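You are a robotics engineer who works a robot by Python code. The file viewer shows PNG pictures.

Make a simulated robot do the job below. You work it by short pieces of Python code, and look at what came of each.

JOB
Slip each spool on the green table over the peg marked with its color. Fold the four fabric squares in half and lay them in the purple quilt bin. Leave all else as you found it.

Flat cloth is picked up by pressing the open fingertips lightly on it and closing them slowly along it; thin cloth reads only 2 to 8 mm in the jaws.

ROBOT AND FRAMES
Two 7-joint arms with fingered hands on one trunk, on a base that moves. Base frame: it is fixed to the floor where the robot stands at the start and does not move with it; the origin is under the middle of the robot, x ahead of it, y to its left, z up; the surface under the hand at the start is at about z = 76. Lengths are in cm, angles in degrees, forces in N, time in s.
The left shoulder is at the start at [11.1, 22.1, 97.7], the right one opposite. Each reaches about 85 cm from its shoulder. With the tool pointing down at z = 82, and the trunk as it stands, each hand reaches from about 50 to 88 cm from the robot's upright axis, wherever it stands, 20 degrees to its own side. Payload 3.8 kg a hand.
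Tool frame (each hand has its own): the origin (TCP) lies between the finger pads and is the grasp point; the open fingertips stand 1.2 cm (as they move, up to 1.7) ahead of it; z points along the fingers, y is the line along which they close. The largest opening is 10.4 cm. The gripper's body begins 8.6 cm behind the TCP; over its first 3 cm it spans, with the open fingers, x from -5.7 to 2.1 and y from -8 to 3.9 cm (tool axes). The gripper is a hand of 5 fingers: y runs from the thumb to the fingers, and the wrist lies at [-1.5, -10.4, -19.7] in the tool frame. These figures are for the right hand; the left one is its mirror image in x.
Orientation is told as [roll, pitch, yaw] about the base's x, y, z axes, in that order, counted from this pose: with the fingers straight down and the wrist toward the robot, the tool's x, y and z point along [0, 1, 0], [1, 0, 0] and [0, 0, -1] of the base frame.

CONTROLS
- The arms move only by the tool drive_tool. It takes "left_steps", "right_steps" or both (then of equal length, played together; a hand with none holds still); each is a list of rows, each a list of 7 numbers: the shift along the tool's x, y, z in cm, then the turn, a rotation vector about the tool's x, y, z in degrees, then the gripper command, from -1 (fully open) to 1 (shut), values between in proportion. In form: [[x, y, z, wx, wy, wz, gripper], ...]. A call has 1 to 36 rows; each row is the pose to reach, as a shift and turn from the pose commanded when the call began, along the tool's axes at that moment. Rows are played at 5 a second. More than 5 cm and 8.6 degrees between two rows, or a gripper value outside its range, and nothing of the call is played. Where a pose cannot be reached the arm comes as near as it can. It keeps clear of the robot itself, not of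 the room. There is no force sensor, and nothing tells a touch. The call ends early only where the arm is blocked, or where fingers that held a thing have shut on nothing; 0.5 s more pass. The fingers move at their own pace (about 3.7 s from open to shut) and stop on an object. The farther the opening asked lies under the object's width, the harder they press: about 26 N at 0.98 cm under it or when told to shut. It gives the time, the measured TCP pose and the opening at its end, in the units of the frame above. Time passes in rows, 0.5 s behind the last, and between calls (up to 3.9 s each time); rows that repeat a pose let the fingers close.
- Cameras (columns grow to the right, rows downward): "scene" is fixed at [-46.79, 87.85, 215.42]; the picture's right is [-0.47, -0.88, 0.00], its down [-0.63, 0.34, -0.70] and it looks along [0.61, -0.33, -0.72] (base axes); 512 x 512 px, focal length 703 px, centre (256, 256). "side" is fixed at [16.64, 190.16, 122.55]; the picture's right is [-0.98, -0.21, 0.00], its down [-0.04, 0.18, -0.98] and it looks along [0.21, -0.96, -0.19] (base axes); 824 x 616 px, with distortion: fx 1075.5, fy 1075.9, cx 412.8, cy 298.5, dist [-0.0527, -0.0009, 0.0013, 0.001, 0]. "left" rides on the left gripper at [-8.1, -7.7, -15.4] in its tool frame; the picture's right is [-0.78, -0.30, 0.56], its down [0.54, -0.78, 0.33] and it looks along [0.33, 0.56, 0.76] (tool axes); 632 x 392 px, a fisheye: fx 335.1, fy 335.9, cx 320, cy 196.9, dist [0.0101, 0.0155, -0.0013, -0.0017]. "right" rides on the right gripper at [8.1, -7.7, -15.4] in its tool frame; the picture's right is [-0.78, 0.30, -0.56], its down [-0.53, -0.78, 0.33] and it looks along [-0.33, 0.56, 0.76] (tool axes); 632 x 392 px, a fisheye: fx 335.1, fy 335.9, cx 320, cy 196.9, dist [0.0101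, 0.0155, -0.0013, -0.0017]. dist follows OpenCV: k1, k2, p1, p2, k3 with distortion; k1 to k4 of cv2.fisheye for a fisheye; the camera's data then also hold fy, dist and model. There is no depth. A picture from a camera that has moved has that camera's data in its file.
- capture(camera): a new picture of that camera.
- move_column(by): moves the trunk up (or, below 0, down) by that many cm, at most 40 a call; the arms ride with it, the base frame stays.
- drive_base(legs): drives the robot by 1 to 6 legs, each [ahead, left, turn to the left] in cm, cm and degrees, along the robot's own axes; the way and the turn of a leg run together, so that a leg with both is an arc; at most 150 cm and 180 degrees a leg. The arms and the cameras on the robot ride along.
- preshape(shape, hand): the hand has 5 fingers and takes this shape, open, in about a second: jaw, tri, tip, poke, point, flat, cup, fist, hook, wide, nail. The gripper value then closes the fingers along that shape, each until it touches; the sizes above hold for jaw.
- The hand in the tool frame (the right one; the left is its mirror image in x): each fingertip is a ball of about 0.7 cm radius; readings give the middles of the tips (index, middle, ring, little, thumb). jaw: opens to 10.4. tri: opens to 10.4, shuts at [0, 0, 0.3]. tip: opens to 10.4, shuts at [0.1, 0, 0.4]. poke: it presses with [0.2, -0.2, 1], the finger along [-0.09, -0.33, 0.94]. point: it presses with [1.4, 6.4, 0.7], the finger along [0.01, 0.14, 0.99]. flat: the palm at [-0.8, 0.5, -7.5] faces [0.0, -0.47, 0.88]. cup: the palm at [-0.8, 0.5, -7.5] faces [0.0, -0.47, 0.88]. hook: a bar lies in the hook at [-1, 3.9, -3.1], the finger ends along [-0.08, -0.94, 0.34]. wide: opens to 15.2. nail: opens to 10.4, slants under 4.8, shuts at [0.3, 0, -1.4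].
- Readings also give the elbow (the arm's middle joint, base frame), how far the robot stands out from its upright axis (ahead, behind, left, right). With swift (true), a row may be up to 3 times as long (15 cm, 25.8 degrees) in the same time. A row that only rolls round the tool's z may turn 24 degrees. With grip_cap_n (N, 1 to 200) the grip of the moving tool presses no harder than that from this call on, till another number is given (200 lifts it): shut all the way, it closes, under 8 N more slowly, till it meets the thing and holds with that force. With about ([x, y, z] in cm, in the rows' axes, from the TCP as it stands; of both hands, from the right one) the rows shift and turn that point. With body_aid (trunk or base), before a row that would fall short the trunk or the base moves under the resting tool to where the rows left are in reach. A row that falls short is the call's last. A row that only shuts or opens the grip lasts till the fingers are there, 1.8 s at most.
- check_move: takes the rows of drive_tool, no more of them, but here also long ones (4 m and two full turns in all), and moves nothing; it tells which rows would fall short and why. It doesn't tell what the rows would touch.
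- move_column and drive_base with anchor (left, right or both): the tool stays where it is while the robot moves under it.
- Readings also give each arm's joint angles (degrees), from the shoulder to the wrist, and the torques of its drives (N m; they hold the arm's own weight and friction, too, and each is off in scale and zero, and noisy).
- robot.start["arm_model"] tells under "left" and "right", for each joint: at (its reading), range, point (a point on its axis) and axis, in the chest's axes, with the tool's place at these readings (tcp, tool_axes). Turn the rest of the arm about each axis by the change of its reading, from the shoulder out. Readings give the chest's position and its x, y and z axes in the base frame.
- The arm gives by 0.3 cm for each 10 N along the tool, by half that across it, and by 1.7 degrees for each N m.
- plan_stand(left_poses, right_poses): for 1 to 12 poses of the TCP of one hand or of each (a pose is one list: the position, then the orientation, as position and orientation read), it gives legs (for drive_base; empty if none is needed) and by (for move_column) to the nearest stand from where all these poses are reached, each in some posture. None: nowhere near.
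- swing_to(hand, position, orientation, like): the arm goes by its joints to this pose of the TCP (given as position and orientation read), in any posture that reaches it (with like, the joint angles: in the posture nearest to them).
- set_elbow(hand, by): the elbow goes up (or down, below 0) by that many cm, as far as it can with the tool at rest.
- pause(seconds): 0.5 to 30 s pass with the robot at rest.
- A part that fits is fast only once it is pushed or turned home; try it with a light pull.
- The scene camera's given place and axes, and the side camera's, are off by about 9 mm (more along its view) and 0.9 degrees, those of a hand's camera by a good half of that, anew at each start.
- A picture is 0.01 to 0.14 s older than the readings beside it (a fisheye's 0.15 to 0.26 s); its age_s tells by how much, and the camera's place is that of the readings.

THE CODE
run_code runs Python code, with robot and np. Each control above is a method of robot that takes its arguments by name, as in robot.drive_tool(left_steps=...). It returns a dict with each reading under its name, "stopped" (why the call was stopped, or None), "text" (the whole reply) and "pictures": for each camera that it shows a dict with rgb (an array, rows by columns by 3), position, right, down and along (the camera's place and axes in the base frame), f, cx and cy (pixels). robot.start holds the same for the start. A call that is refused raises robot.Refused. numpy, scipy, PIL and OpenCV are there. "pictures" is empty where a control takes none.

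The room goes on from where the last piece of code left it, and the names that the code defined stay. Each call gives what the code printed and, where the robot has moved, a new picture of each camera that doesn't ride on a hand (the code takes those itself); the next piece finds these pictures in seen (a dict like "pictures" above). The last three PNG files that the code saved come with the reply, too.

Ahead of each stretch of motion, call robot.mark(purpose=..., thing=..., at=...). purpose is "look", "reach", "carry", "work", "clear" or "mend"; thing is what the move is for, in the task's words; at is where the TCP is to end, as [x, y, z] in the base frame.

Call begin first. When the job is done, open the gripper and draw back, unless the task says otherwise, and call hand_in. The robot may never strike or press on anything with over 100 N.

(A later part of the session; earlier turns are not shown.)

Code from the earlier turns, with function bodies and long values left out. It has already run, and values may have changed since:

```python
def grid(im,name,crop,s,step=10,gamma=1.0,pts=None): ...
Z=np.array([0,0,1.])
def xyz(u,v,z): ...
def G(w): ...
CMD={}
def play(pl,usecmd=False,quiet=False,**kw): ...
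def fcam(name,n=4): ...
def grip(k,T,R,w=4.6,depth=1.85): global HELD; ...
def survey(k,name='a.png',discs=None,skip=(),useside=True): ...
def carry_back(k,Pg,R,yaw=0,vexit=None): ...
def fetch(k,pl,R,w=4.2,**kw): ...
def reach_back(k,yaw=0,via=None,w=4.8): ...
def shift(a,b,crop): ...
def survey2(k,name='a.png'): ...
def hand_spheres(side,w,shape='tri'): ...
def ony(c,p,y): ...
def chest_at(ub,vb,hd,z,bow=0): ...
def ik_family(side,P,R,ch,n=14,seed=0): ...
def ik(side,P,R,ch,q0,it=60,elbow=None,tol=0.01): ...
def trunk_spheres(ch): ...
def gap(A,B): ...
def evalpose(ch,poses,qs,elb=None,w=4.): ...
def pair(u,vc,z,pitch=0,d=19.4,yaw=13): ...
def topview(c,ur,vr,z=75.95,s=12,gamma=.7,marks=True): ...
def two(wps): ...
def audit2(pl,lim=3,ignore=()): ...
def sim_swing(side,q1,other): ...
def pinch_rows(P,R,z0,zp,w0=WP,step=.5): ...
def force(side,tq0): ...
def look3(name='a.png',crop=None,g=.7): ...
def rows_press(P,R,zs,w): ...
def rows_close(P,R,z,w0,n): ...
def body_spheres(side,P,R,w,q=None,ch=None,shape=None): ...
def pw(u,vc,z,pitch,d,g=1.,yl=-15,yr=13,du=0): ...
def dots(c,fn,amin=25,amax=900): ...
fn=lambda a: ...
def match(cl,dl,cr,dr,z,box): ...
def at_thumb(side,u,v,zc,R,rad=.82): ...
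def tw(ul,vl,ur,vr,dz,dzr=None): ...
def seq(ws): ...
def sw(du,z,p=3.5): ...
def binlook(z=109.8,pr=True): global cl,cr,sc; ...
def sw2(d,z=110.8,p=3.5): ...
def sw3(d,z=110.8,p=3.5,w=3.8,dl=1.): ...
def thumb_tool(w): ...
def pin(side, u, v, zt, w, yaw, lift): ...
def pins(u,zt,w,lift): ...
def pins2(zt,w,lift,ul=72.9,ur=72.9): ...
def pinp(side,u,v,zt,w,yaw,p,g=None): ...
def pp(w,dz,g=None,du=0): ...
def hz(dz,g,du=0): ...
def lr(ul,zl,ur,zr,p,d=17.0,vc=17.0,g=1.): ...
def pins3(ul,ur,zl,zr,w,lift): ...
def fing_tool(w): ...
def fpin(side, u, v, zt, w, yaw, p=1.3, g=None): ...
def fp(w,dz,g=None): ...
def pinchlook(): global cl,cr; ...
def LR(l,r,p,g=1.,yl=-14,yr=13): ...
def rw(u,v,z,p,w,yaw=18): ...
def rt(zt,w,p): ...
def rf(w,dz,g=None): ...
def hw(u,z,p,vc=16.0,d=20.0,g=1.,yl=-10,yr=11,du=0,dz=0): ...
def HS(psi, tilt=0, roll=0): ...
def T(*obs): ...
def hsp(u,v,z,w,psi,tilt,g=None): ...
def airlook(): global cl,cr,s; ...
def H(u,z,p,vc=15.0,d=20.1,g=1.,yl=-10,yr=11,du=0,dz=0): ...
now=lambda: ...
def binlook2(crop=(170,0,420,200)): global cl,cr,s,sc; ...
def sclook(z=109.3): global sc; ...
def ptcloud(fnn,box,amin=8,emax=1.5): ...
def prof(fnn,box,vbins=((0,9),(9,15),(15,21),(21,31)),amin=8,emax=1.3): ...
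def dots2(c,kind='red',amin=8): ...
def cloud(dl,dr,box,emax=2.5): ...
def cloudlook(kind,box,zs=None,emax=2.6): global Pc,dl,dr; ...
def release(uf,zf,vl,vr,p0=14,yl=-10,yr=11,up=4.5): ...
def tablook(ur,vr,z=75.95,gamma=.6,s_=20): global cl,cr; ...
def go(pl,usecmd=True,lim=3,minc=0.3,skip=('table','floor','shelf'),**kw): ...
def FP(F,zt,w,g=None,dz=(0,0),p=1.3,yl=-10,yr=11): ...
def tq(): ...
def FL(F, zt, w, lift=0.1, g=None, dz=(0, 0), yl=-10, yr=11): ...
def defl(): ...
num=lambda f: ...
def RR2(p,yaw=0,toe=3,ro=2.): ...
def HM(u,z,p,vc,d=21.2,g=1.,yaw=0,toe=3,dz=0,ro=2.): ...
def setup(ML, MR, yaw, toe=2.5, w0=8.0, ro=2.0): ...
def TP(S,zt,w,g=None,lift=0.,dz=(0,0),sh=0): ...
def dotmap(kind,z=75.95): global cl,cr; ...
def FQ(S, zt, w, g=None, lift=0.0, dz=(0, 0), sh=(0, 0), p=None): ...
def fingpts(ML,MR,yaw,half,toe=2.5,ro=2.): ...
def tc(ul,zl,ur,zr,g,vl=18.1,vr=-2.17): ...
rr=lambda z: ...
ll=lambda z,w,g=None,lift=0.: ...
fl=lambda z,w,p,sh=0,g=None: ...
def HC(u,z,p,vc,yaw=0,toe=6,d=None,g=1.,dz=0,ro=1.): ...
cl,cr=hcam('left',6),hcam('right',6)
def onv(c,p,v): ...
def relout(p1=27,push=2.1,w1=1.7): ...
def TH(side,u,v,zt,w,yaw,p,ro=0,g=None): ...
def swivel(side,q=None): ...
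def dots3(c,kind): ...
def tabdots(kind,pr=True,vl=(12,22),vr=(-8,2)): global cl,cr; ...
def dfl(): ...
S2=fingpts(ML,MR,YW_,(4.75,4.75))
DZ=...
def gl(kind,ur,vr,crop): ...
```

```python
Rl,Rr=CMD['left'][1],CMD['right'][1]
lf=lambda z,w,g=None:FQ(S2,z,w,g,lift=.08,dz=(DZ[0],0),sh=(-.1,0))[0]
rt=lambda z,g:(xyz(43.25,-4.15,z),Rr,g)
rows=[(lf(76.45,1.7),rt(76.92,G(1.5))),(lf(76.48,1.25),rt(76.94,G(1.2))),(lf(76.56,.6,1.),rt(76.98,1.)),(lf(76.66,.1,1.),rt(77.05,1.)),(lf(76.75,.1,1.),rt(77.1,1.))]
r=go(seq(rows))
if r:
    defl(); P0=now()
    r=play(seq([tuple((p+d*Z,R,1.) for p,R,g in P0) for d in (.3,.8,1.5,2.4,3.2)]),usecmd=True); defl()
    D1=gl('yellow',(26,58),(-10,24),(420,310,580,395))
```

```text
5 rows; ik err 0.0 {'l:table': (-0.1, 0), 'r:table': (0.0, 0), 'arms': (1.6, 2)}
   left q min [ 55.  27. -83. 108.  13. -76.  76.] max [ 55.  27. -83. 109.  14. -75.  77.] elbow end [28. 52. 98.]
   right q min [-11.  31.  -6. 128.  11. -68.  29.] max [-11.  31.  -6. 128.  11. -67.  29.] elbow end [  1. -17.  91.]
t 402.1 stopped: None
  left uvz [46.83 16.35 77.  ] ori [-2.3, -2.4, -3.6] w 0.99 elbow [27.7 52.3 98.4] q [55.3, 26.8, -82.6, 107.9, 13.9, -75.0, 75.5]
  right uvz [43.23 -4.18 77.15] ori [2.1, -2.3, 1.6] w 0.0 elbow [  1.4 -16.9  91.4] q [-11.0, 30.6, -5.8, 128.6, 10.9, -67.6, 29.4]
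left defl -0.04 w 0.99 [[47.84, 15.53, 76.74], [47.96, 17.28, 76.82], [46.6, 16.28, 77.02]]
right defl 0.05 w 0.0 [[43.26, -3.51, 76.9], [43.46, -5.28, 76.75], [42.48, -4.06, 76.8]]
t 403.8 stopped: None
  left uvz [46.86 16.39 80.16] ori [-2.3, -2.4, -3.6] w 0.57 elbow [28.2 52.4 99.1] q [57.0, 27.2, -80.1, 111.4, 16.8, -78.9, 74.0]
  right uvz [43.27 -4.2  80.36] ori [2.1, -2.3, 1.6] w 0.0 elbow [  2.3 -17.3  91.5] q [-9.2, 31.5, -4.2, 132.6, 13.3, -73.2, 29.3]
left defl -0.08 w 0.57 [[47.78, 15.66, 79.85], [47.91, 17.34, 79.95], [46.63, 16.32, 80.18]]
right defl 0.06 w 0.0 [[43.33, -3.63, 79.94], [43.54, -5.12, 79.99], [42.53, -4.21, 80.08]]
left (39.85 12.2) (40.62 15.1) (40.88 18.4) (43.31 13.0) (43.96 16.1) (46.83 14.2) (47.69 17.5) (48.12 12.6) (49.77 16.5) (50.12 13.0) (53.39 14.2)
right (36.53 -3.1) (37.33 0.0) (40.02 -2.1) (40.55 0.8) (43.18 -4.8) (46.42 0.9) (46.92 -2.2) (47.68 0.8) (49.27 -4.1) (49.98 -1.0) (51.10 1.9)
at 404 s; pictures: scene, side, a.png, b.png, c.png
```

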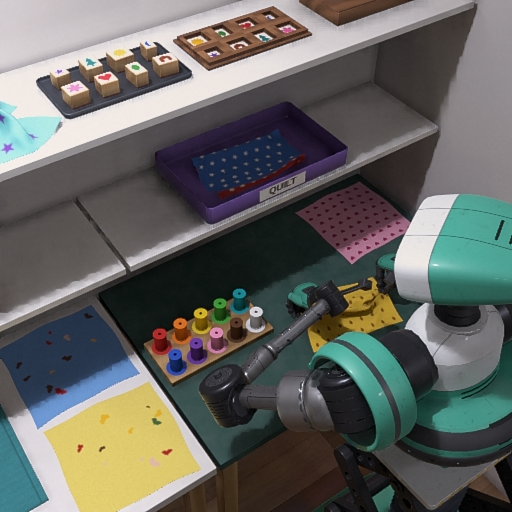

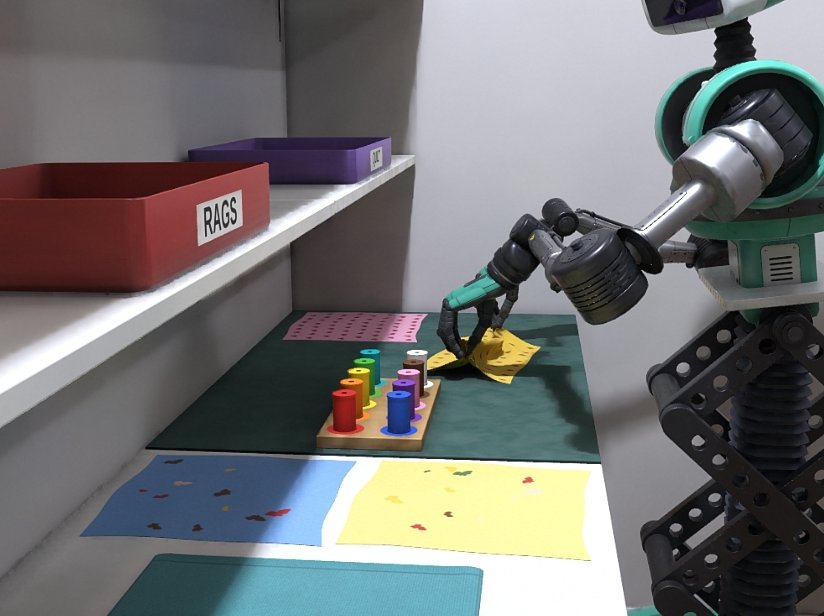

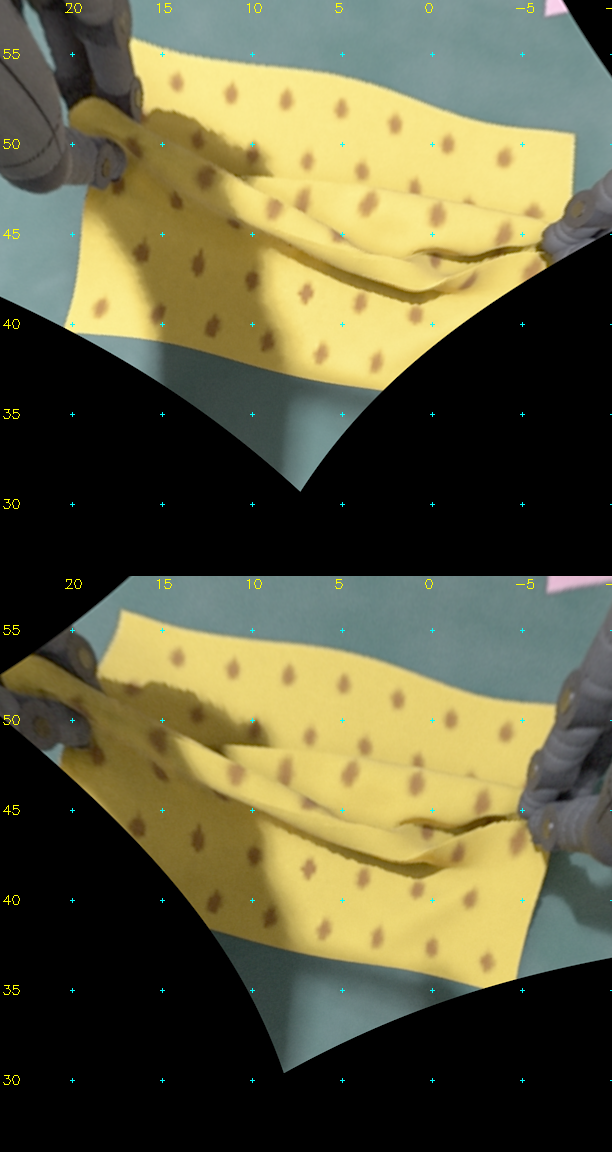

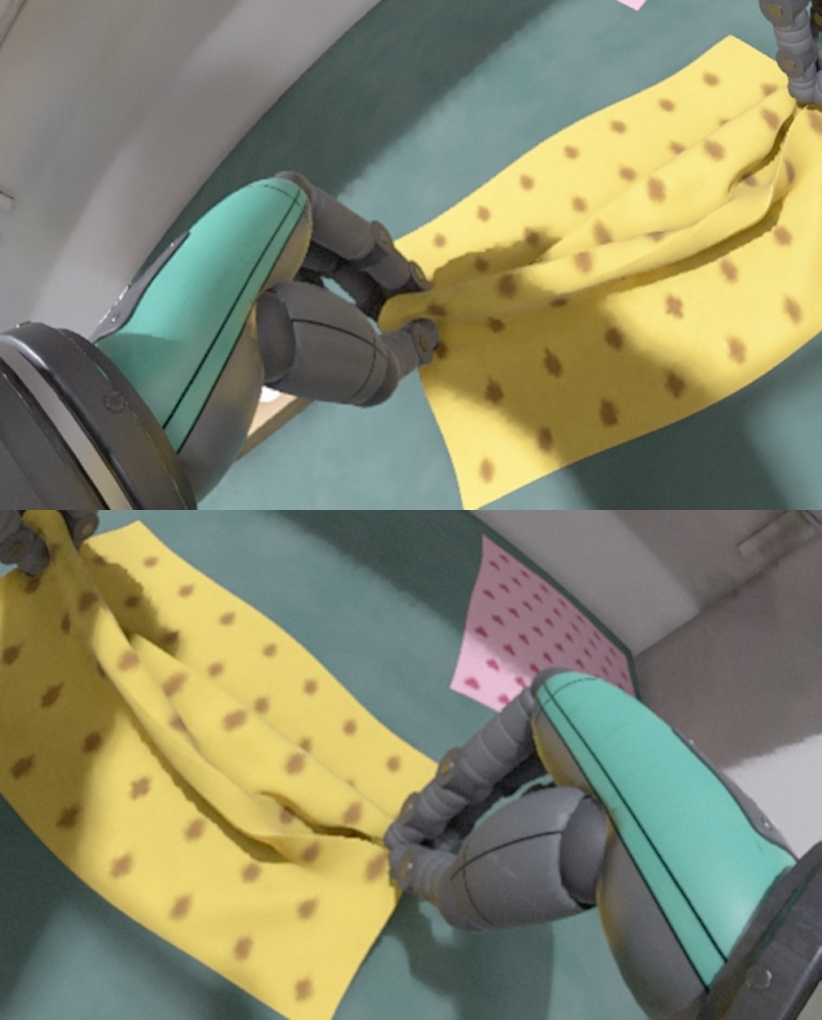

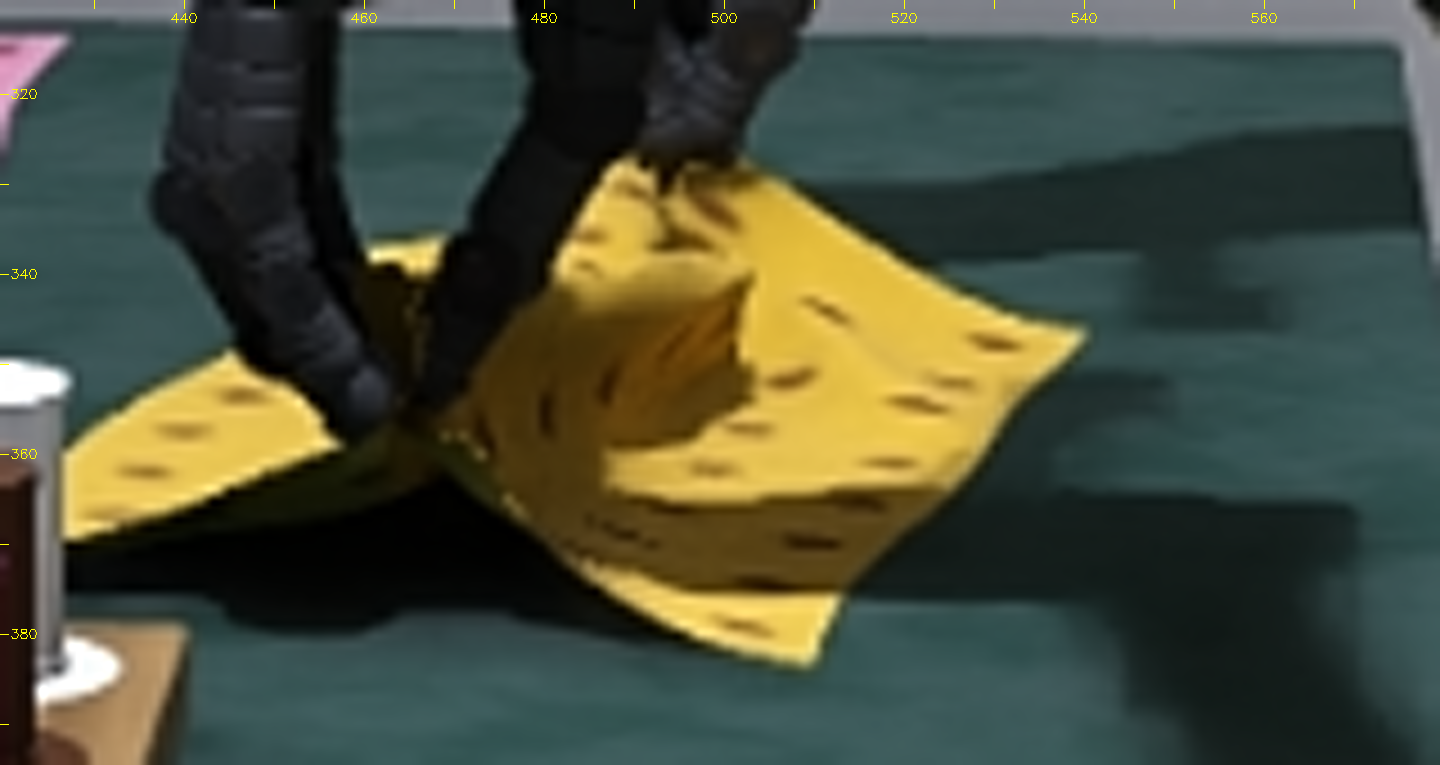

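```python
robot.mark(purpose='mend',thing='yellow fabric square',at=list(xyz(40.5,-3.7,77)))
S4={'left':S2['left'],'right':(np.array([44.0,-4.2]),-5.5,2.)}
rq=lambda z,w,g=None,lift=.05,sh=0:FQ(S4,z,w,g,lift=lift,sh=(0,sh))[1]
Ll=CMD['left'][1]; lq=lambda u,v,z:(xyz(u,v,z),Ll,1.)
rows=[(lq(46.8,16.4,79.9),rq(79.2,0,1.)),(lq(46.7,16.4,79.2),rq(78.2,0,1.)),(lq(46.6,16.4,78.6),rq(77.3,0,1.)),(lq(46.5,16.45,78.3),rq(76.7,.3,1.))]
for i,w in enumerate(np.linspace(.6,5.4,11)): rows.append((lq(46.5-2.2*(i+1)/11,16.45+.2*(i+1)/11,78.3),rq(76.48,w)))
r=go(seq(rows))
if r: defl(); D1=gl('yellow',(26,58),(-10,24),(420,310,580,395))
```

```text
15 rows; ik err 0.0 {'l:table': (1.4, 3), 'r:table': (-0.1, 4), 'arms': (1.4, 0)}
   left q min [ 54.  27. -83. 110.  13. -80.  74.] max [ 57.  28. -80. 114.  16. -77.  77.] elbow end [27. 53. 98.]
   right q min [-16.  30.  -6. 129.   9. -73.  30.] max [ -9.  31.  -5. 132.  12. -68.  31.] elbow end [ -1. -17.  92.]
t 407.3 stopped: None
  left uvz [44.36 16.64 78.25] ori [-2.3, -2.4, -3.6] w 0.59 elbow [27.2 53.  98.3] q [54.5, 28.5, -82.8, 114.0, 12.9, -79.2, 76.9]
  right uvz [40.74 -3.9  77.07] ori [2.0, -1.4, 0.5] w 4.86 elbow [ -0.8 -16.8  91.8] q [-16.0, 30.2, -4.8, 132.7, 8.8, -68.4, 30.9]
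left defl -0.05 w 0.59 [[45.28, 15.92, 77.94], [45.42, 17.59, 78.04], [44.14, 16.57, 78.27]]
right defl 0.24 w 4.86 [[44.07, -3.55, 76.77], [44.0, -5.32, 76.7], [37.91, -3.56, 76.68]]
left (39.17 12.1) (40.32 15.0) (41.03 18.1) (44.46 17.1) (46.30 16.2) (48.66 13.4) (51.71 14.9)
right (33.83 -1.7) (35.23 0.9) (36.36 -1.8) (38.05 -3.4) (38.97 -1.3) (41.57 -2.8) (42.25 -0.2) (44.92 -2.3) (45.47 0.8) (46.67 -1.9) (47.51 1.1) (49.40 -3.5) (50.05 -0.5) (65.07 -8.0)
at 408 s; pictures: scene, side, a.png, b.png, c.png
```

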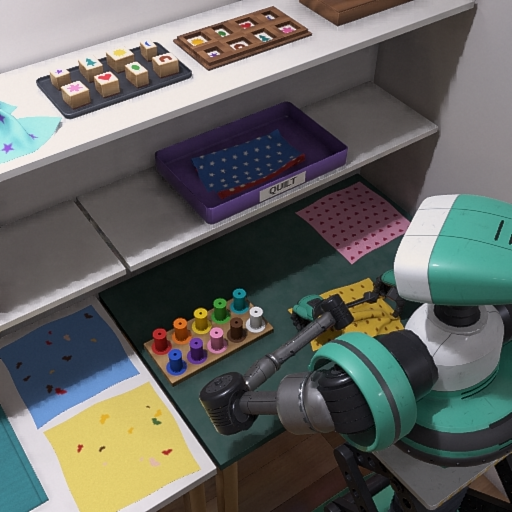

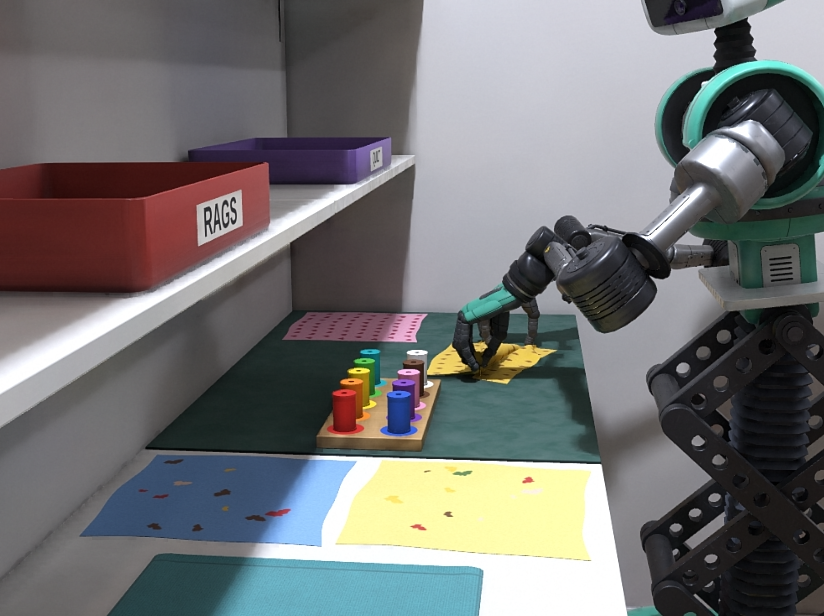

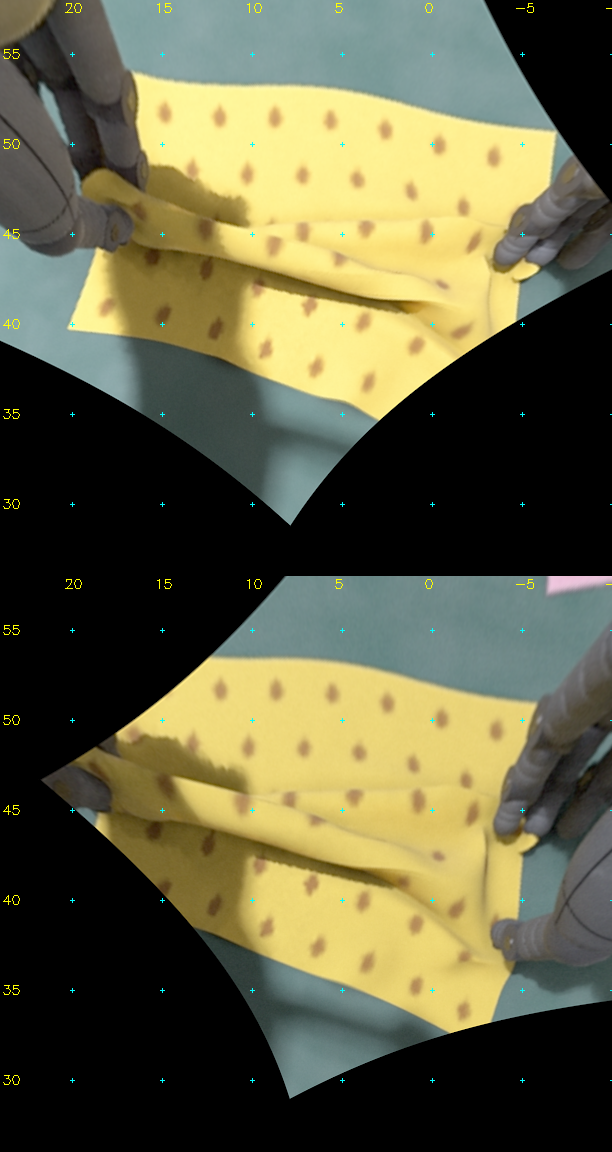

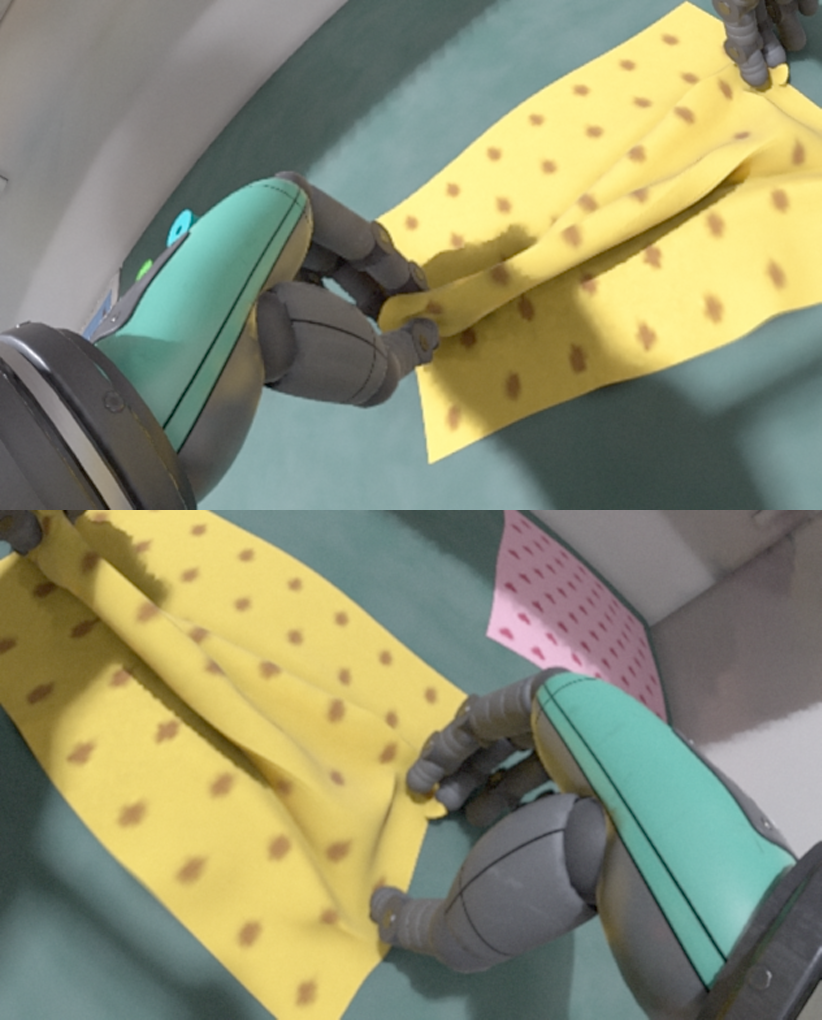

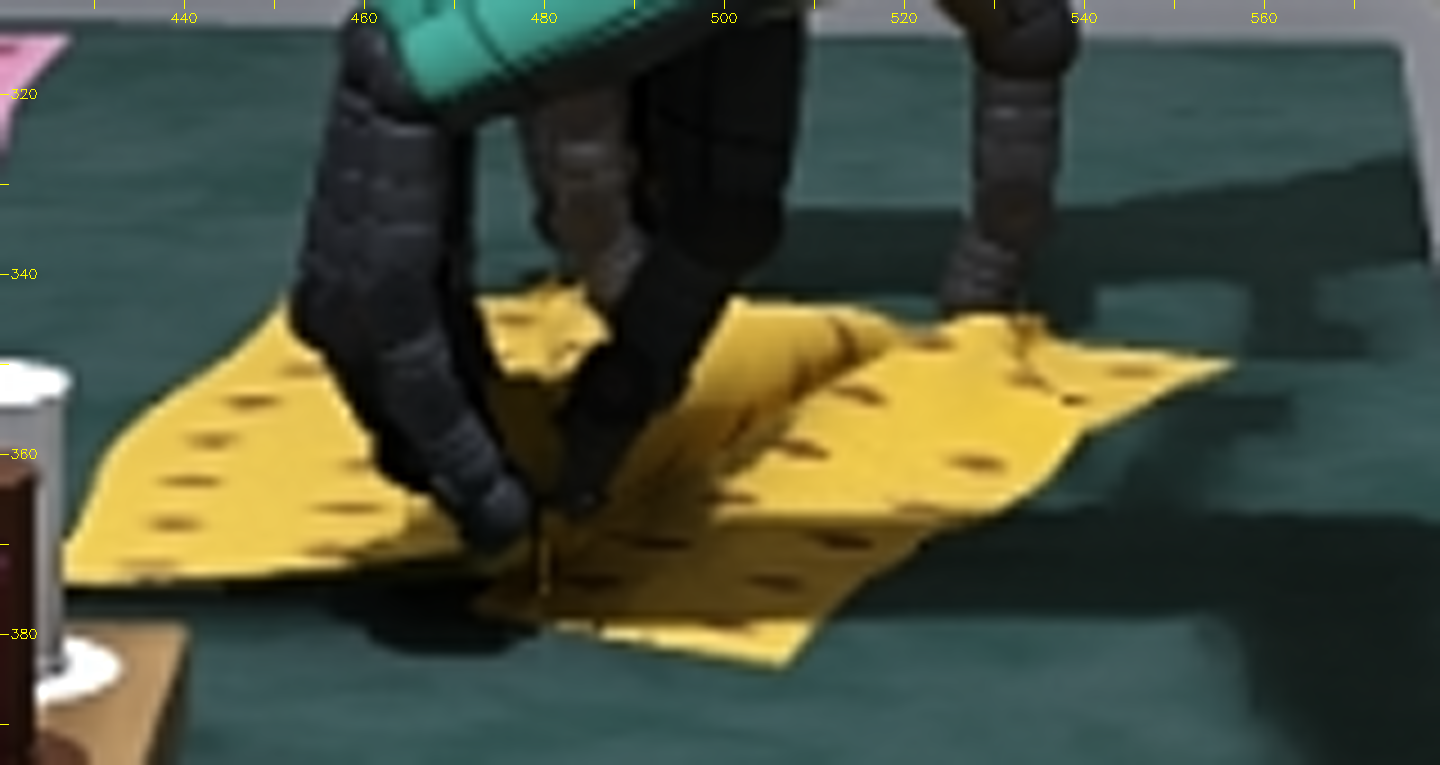

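```python
tr=lambda u,v,w,p,z=76.45,y=-5.5:TH('right',u,v,z,w,y,p,2.)
rows=[(lq(44.3,16.65,78.3),tr(37.6,-3.55,5.1,5)),(lq(44.3,16.65,78.4),tr(37.55,-3.55,5.1,9)),(lq(44.2,16.7,78.5),tr(37.4,-3.5,5.2,12))]
for t in np.linspace(0,1,7)[1:]: rows.append((lq(44.2-1.2*t,16.7+.3*t,78.5+.5*t),tr(37.4-3.0*t,-3.5+1.0*t,5.2+2.8*t,12-3*t)))
r=go(seq(rows))
if r: defl(); D1=gl('yellow',(26,58),(-10,24),(420,310,580,395))
```

```text
9 rows; ik err 0.0 {'l:table': (1.4, 0), 'r:table': (-0.1, 0), 'arms': (1.8, 0)}
   left q min [ 54.  28. -83. 114.  12. -82.  77.] max [ 55.  29. -83. 117.  13. -80.  78.] elbow end [27. 54. 98.]
   right q min [-26.  28.  -5. 133.  -2. -63.  32.] max [-19.  30.  -4. 137.   5. -54.  34.] elbow end [ -5. -16.  93.]
t 410.3 stopped: None
  left uvz [43.   16.98 79.01] ori [-2.3, -2.4, -3.6] w 0.59 elbow [26.9 53.6 98.2] q [54.0, 29.6, -82.7, 117.4, 12.5, -81.3, 77.5]
  right uvz [39.19 -2.96 77.7 ] ori [1.9, -9.0, 0.6] w 8.2 elbow [ -5.1 -15.6  92.8] q [-25.5, 27.6, -4.5, 137.5, -1.2, -58.5, 33.1]
left defl 0.01 w 0.59 [[43.92, 16.25, 78.7], [44.05, 17.93, 78.8], [42.77, 16.91, 79.03]]
right defl 0.23 w 8.2 [[43.93, -2.82, 78.04], [43.76, -4.53, 78.06], [33.77, -2.42, 76.64]]
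left (37.41 12.6) (38.83 15.4) (39.83 18.5) (42.68 15.7) (43.53 17.8) (44.03 18.3) (45.33 16.7) (47.41 14.2) (50.45 15.9) (50.48 12.9)
right (31.51 -0.5) (35.41 -0.4) (37.59 -2.2) (38.36 0.8) (40.27 -4.1) (40.85 -1.3) (41.30 1.8) (43.64 -3.9) (43.89 0.1) (46.63 -1.2) (47.26 1.8) (49.53 -2.6) (49.92 0.4) (58.74 -8.0) (64.99 -7.9) (70.99 -7.9)
at 411 s; pictures: scene, side, a.png, b.png, c.png
```

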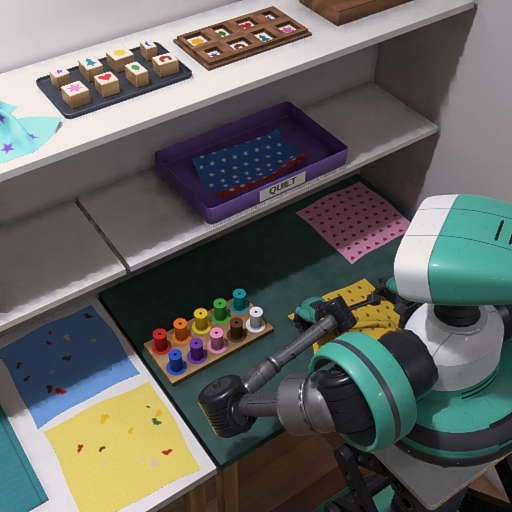

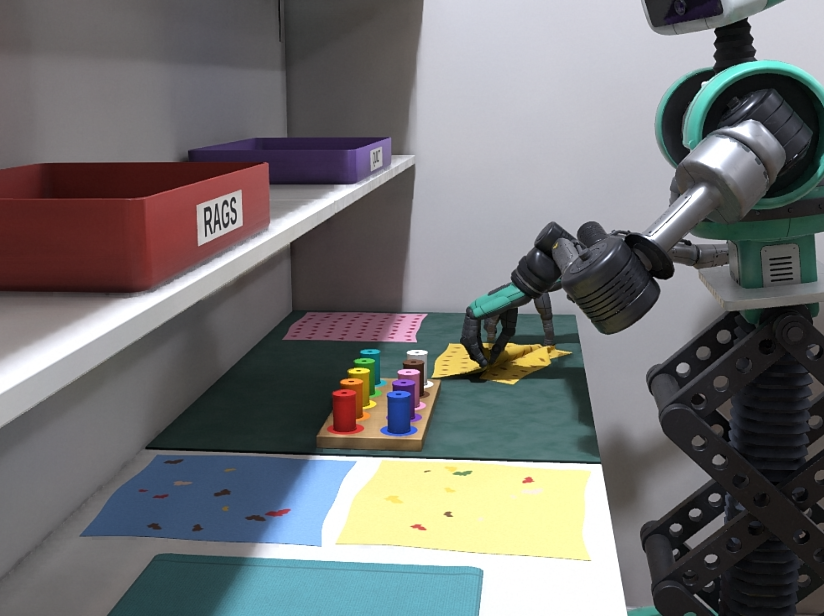

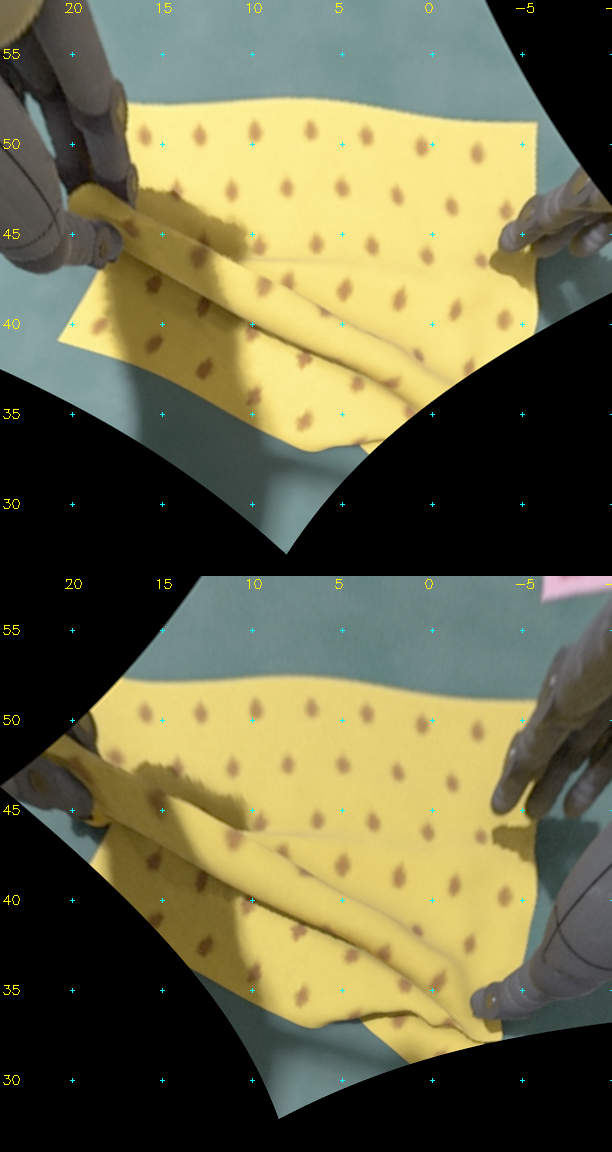

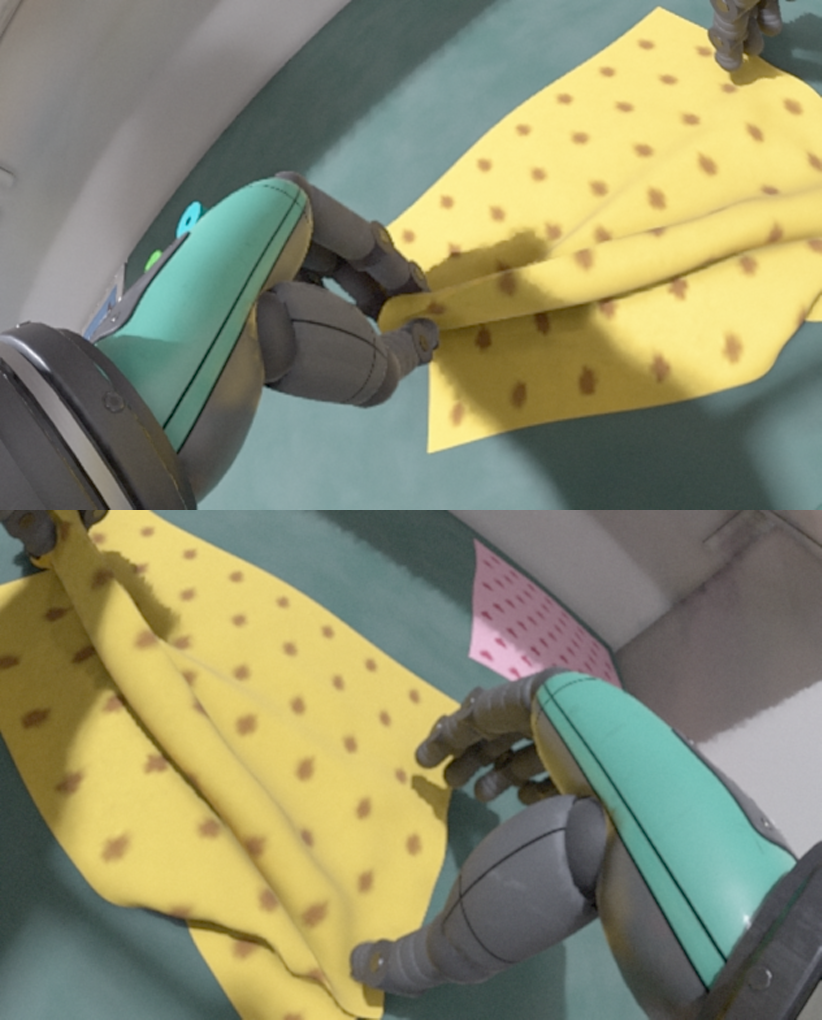

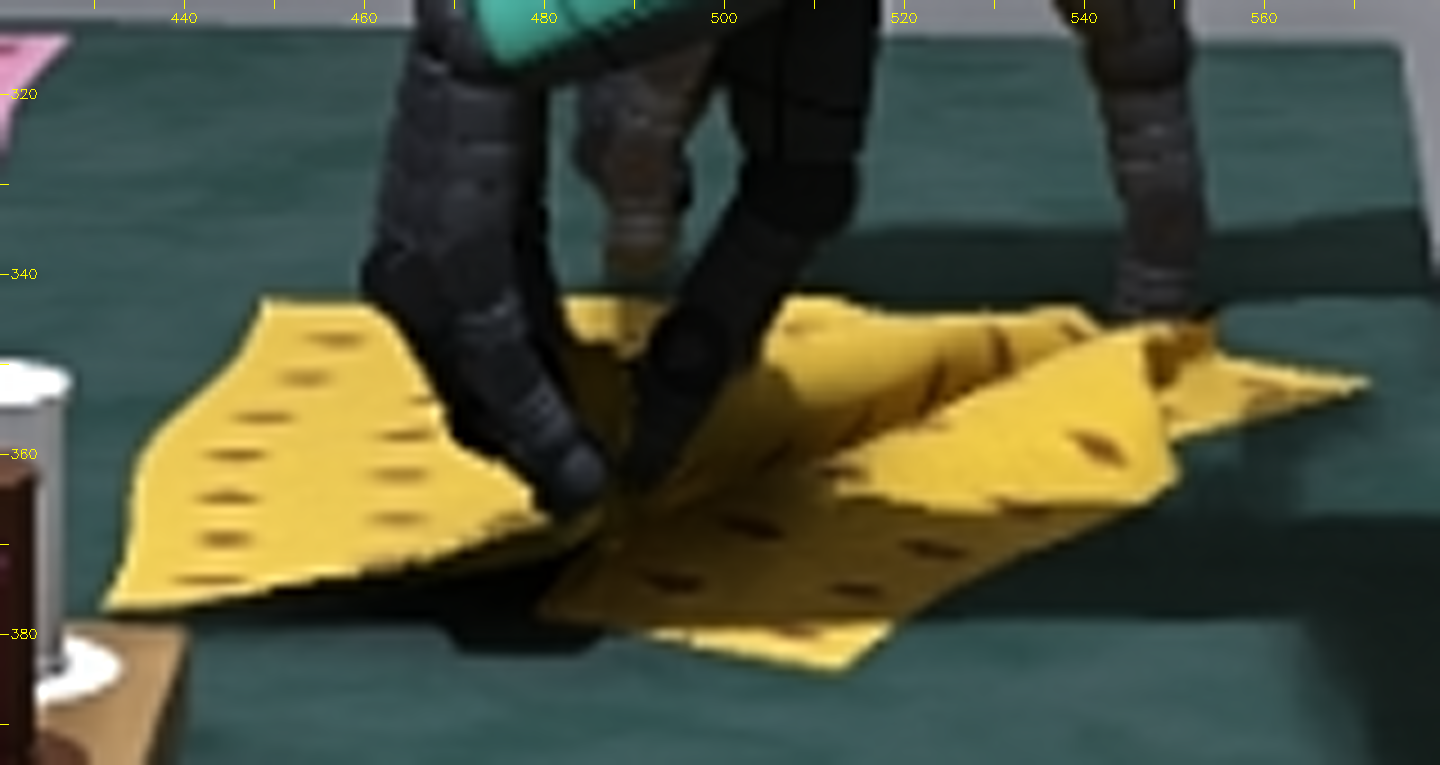

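```python
S4={'left':S2['left'],'right':(np.array([44.3,-3.55]),-5.5,2.)}
rq=lambda z,w,g=None,lift=.06,sh=0:FQ(S4,z,w,g,lift=lift,sh=(0,sh))[1]
rows=[(lq(43.1,16.95,79.0),rq(76.47,8.3,lift=.75,sh=-.2)),(lq(43.3,16.9,79.0),rq(76.47,8.2,lift=.2))]
for i,w in enumerate(np.linspace(7.8,4.6,9)): rows.append((lq(43.3+1.6*(i+1)/9,16.9-.1*(i+1)/9,79.0),rq(76.49,w)))
r=go(seq(rows))
if r: defl(); D1=gl('yellow',(26,58),(-10,24),(420,310,580,395))
```

```text
11 rows; ik err 0.0 {'l:table': (2.1, 0), 'r:table': (-0.1, 0), 'arms': (1.3, 6)}
   left q min [ 54.  28. -83. 114.  12. -82.  76.] max [ 55.  29. -82. 117.  14. -80.  78.] elbow end [27. 53. 99.]
   right q min [-22.  28.  -6. 131.   3. -69.  31.] max [-14.  29.  -5. 136.   8. -63.  32.] elbow end [ -0. -16.  91.]
t 413.3 stopped: None
  left uvz [44.88 16.73 78.94] ori [-2.3, -2.4, -3.6] w 0.59 elbow [27.3 53.  98.4] q [54.8, 28.5, -81.5, 113.9, 13.9, -79.4, 75.8]
  right uvz [41.35 -3.27 77.05] ori [2.2, -1.2, 0.5] w 4.52 elbow [ -0.1 -16.1  91.2] q [-14.0, 28.7, -6.0, 131.6, 8.2, -69.4, 30.3]
left defl -0.06 w 0.59 [[45.8, 16.0, 78.63], [45.94, 17.68, 78.73], [44.66, 16.66, 78.96]]
right defl 0.2 w 4.52 [[44.38, -2.91, 76.77], [44.28, -4.68, 76.71], [38.44, -3.0, 76.74]]
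left (37.77 12.7) (38.94 15.6) (39.70 18.7) (41.29 13.0) (42.23 15.9) (44.18 14.1) (45.37 17.5) (45.37 16.8) (45.51 12.8) (47.18 16.5) (47.54 14.0) (50.48 15.9) (50.48 12.8)
right (33.74 1.2) (35.81 -1.4) (37.10 1.5) (38.60 -0.6) (39.80 -3.0) (40.08 1.4) (41.55 -4.3) (42.24 -1.5) (43.04 1.7) (44.18 0.1) (46.74 -1.2) (47.26 1.8) (49.53 -2.6) (49.93 0.5) (58.73 -8.0) (64.95 -7.9) (70.92 -7.9) (76.83 -8.0)
at 413 s; pictures: scene, side, a.png, b.png, c.png
```

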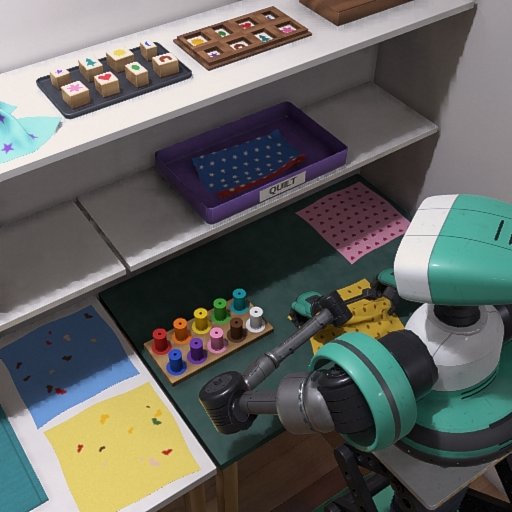

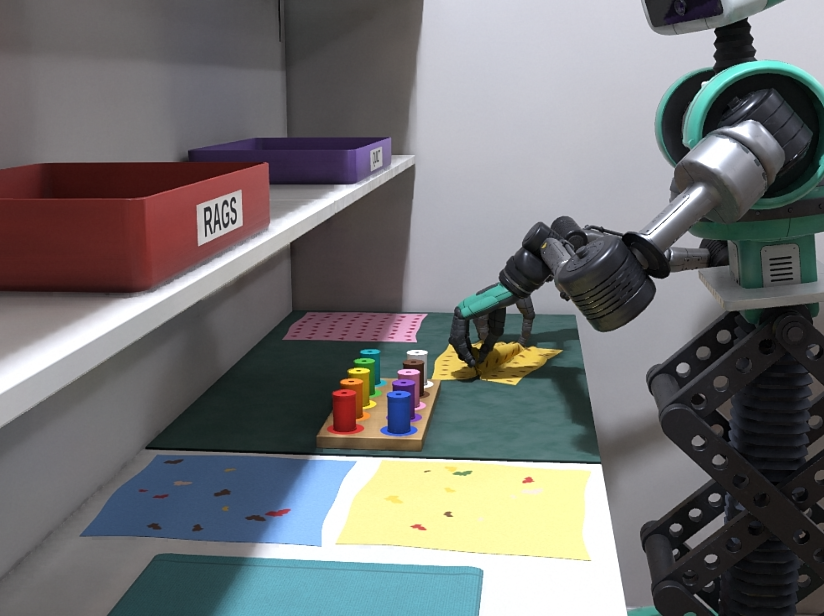

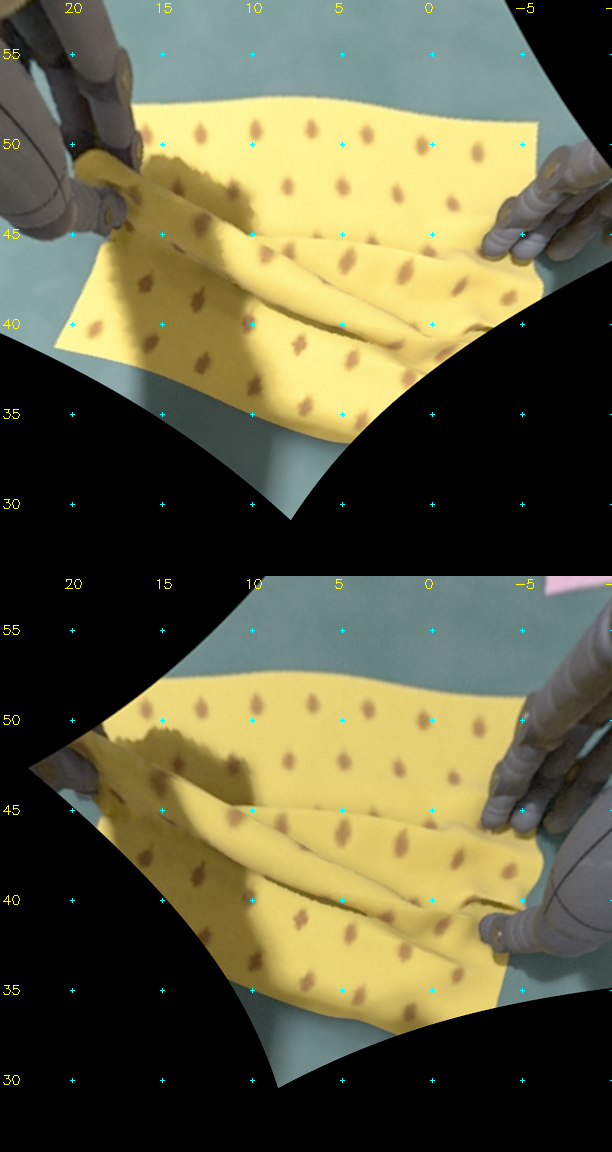

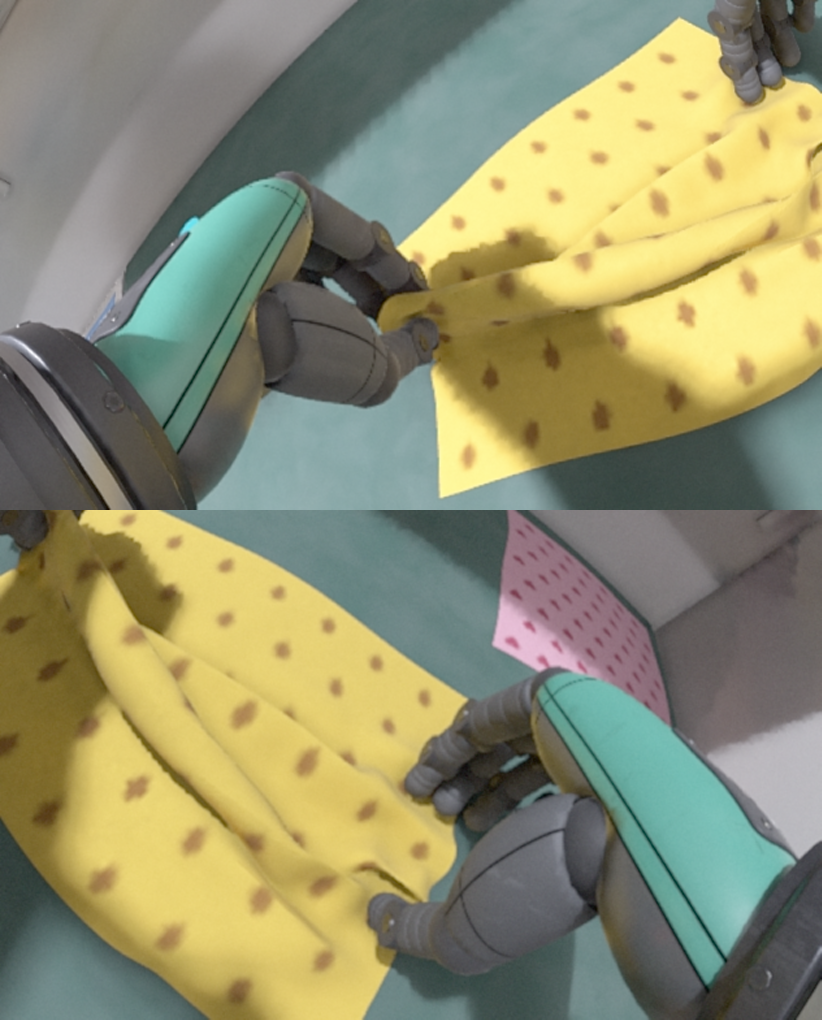

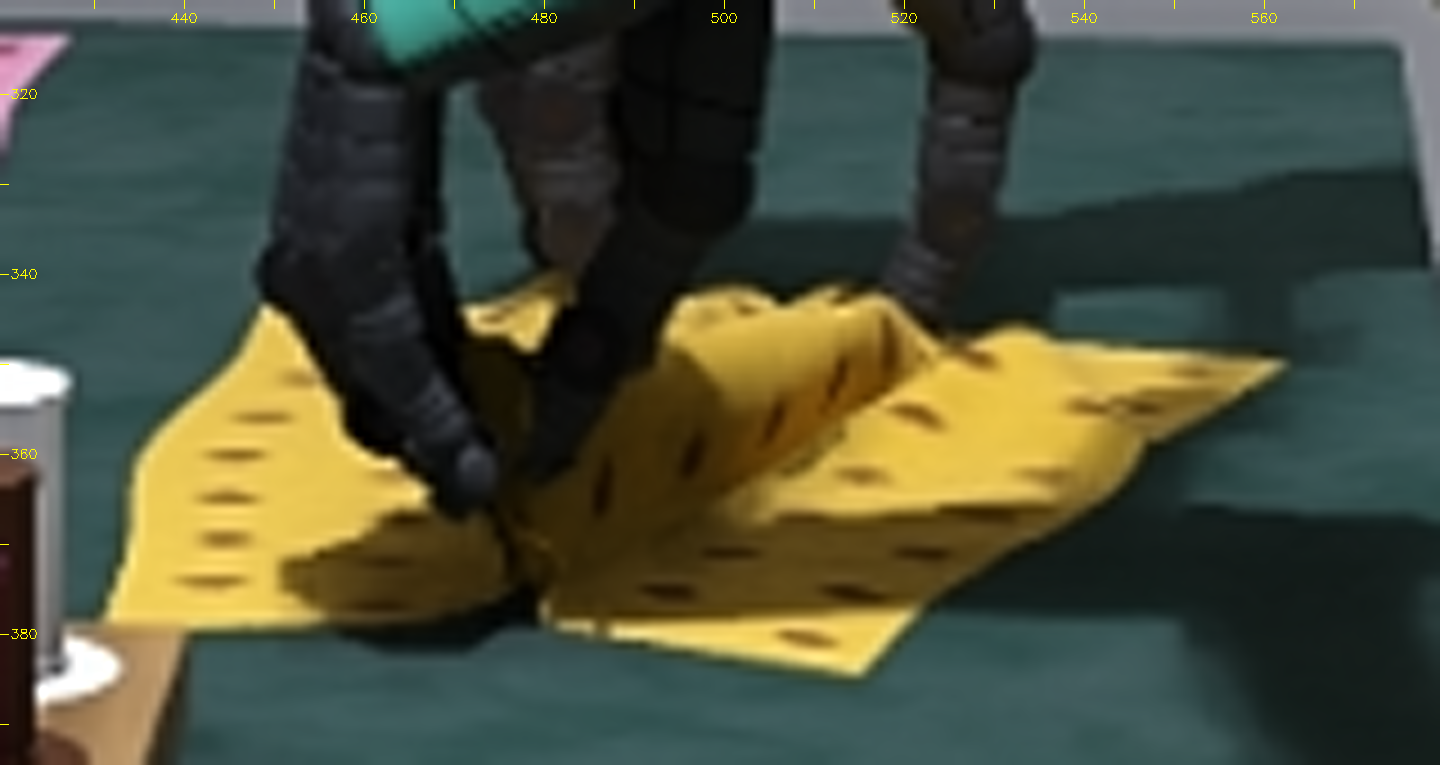

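```python
rows=[(lq(44.9,16.8,79.0),tr(38.3,-3.0,4.6,6,76.47)),(lq(44.8,16.8,79.0),tr(38.1,-3.0,4.6,11,76.45)),(lq(44.7,16.8,79.0),tr(37.6,-2.9,4.6,15,76.45))]
for t in np.linspace(0,1,6)[1:]: rows.append((lq(44.7-1.7*t,16.8+.2*t,79.0-.4*t),tr(37.6-4.0*t,-2.9+.55*t,4.6,16,76.45)))
rows+=[(lq(43.0,17.0,78.6),tr(33.6,-2.35,4.6,14,77.1)),(lq(43.0,17.0,78.6),tr(34.2,-2.5,4.6,9,78.2)),(lq(43.0,17.0,78.6),tr(35.4,-2.8,4.6,4,78.6))]
r=go(seq(rows))
if r: defl(); D1=gl('yellow',(26,58),(-10,24),(420,310,580,395))
```

```text
11 rows; ik err 0.0 {'l:table': (1.7, 7), 'r:table': (-0.1, 0), 'arms': (1.6, 10)}
   left q min [ 53.  28. -83. 114.  12. -81.  76.] max [ 55.  29. -82. 117.  14. -80.  77.] elbow end [27. 53. 98.]
   right q min [-38.  24.  -6. 133. -13. -68.  32.] max [-18.  29.  -3. 142.   5. -45.  36.] elbow end [ -4. -16.  93.]
t 416.3 stopped: None
  left uvz [43.03 17.   78.54] ori [-2.3, -2.4, -3.6] w 0.59 elbow [26.9 53.5 98.3] q [54.2, 29.7, -83.5, 116.9, 12.3, -80.7, 78.0]
  right uvz [38.51 -3.12 79.1 ] ori [1.8, -4.0, 0.4] w 4.66 elbow [ -3.5 -16.4  92.6] q [-22.4, 29.3, -3.5, 139.8, 4.7, -67.8, 32.1]
left defl -0.06 w 0.59 [[43.95, 16.27, 78.23], [44.08, 17.94, 78.33], [42.81, 16.92, 78.56]]
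right defl 0.01 w 4.66 [[41.55, -2.77, 78.96], [41.45, -4.54, 78.92], [35.41, -2.85, 78.66]]
left (37.30 12.9) (38.76 15.7) (39.86 18.7) (43.29 17.6) (43.84 18.2) (45.06 16.6) (47.31 14.1) (50.30 12.7) (50.37 15.7)
right (30.58 -0.3) (33.59 -0.9) (34.10 -2.7) (35.91 -0.3) (36.94 -1.9) (37.80 1.1) (39.53 -4.0) (40.15 -1.1) (40.77 2.0) (41.51 -4.6) (42.76 -2.7) (43.27 0.2) (45.94 -1.2) (46.67 1.8) (48.77 -2.7) (49.27 0.3) (58.58 -7.9) (64.75 -7.8) (70.68 -7.9) (76.59 -7.9)
at 416 s; pictures: scene, side, a.png, b.png, c.png
```

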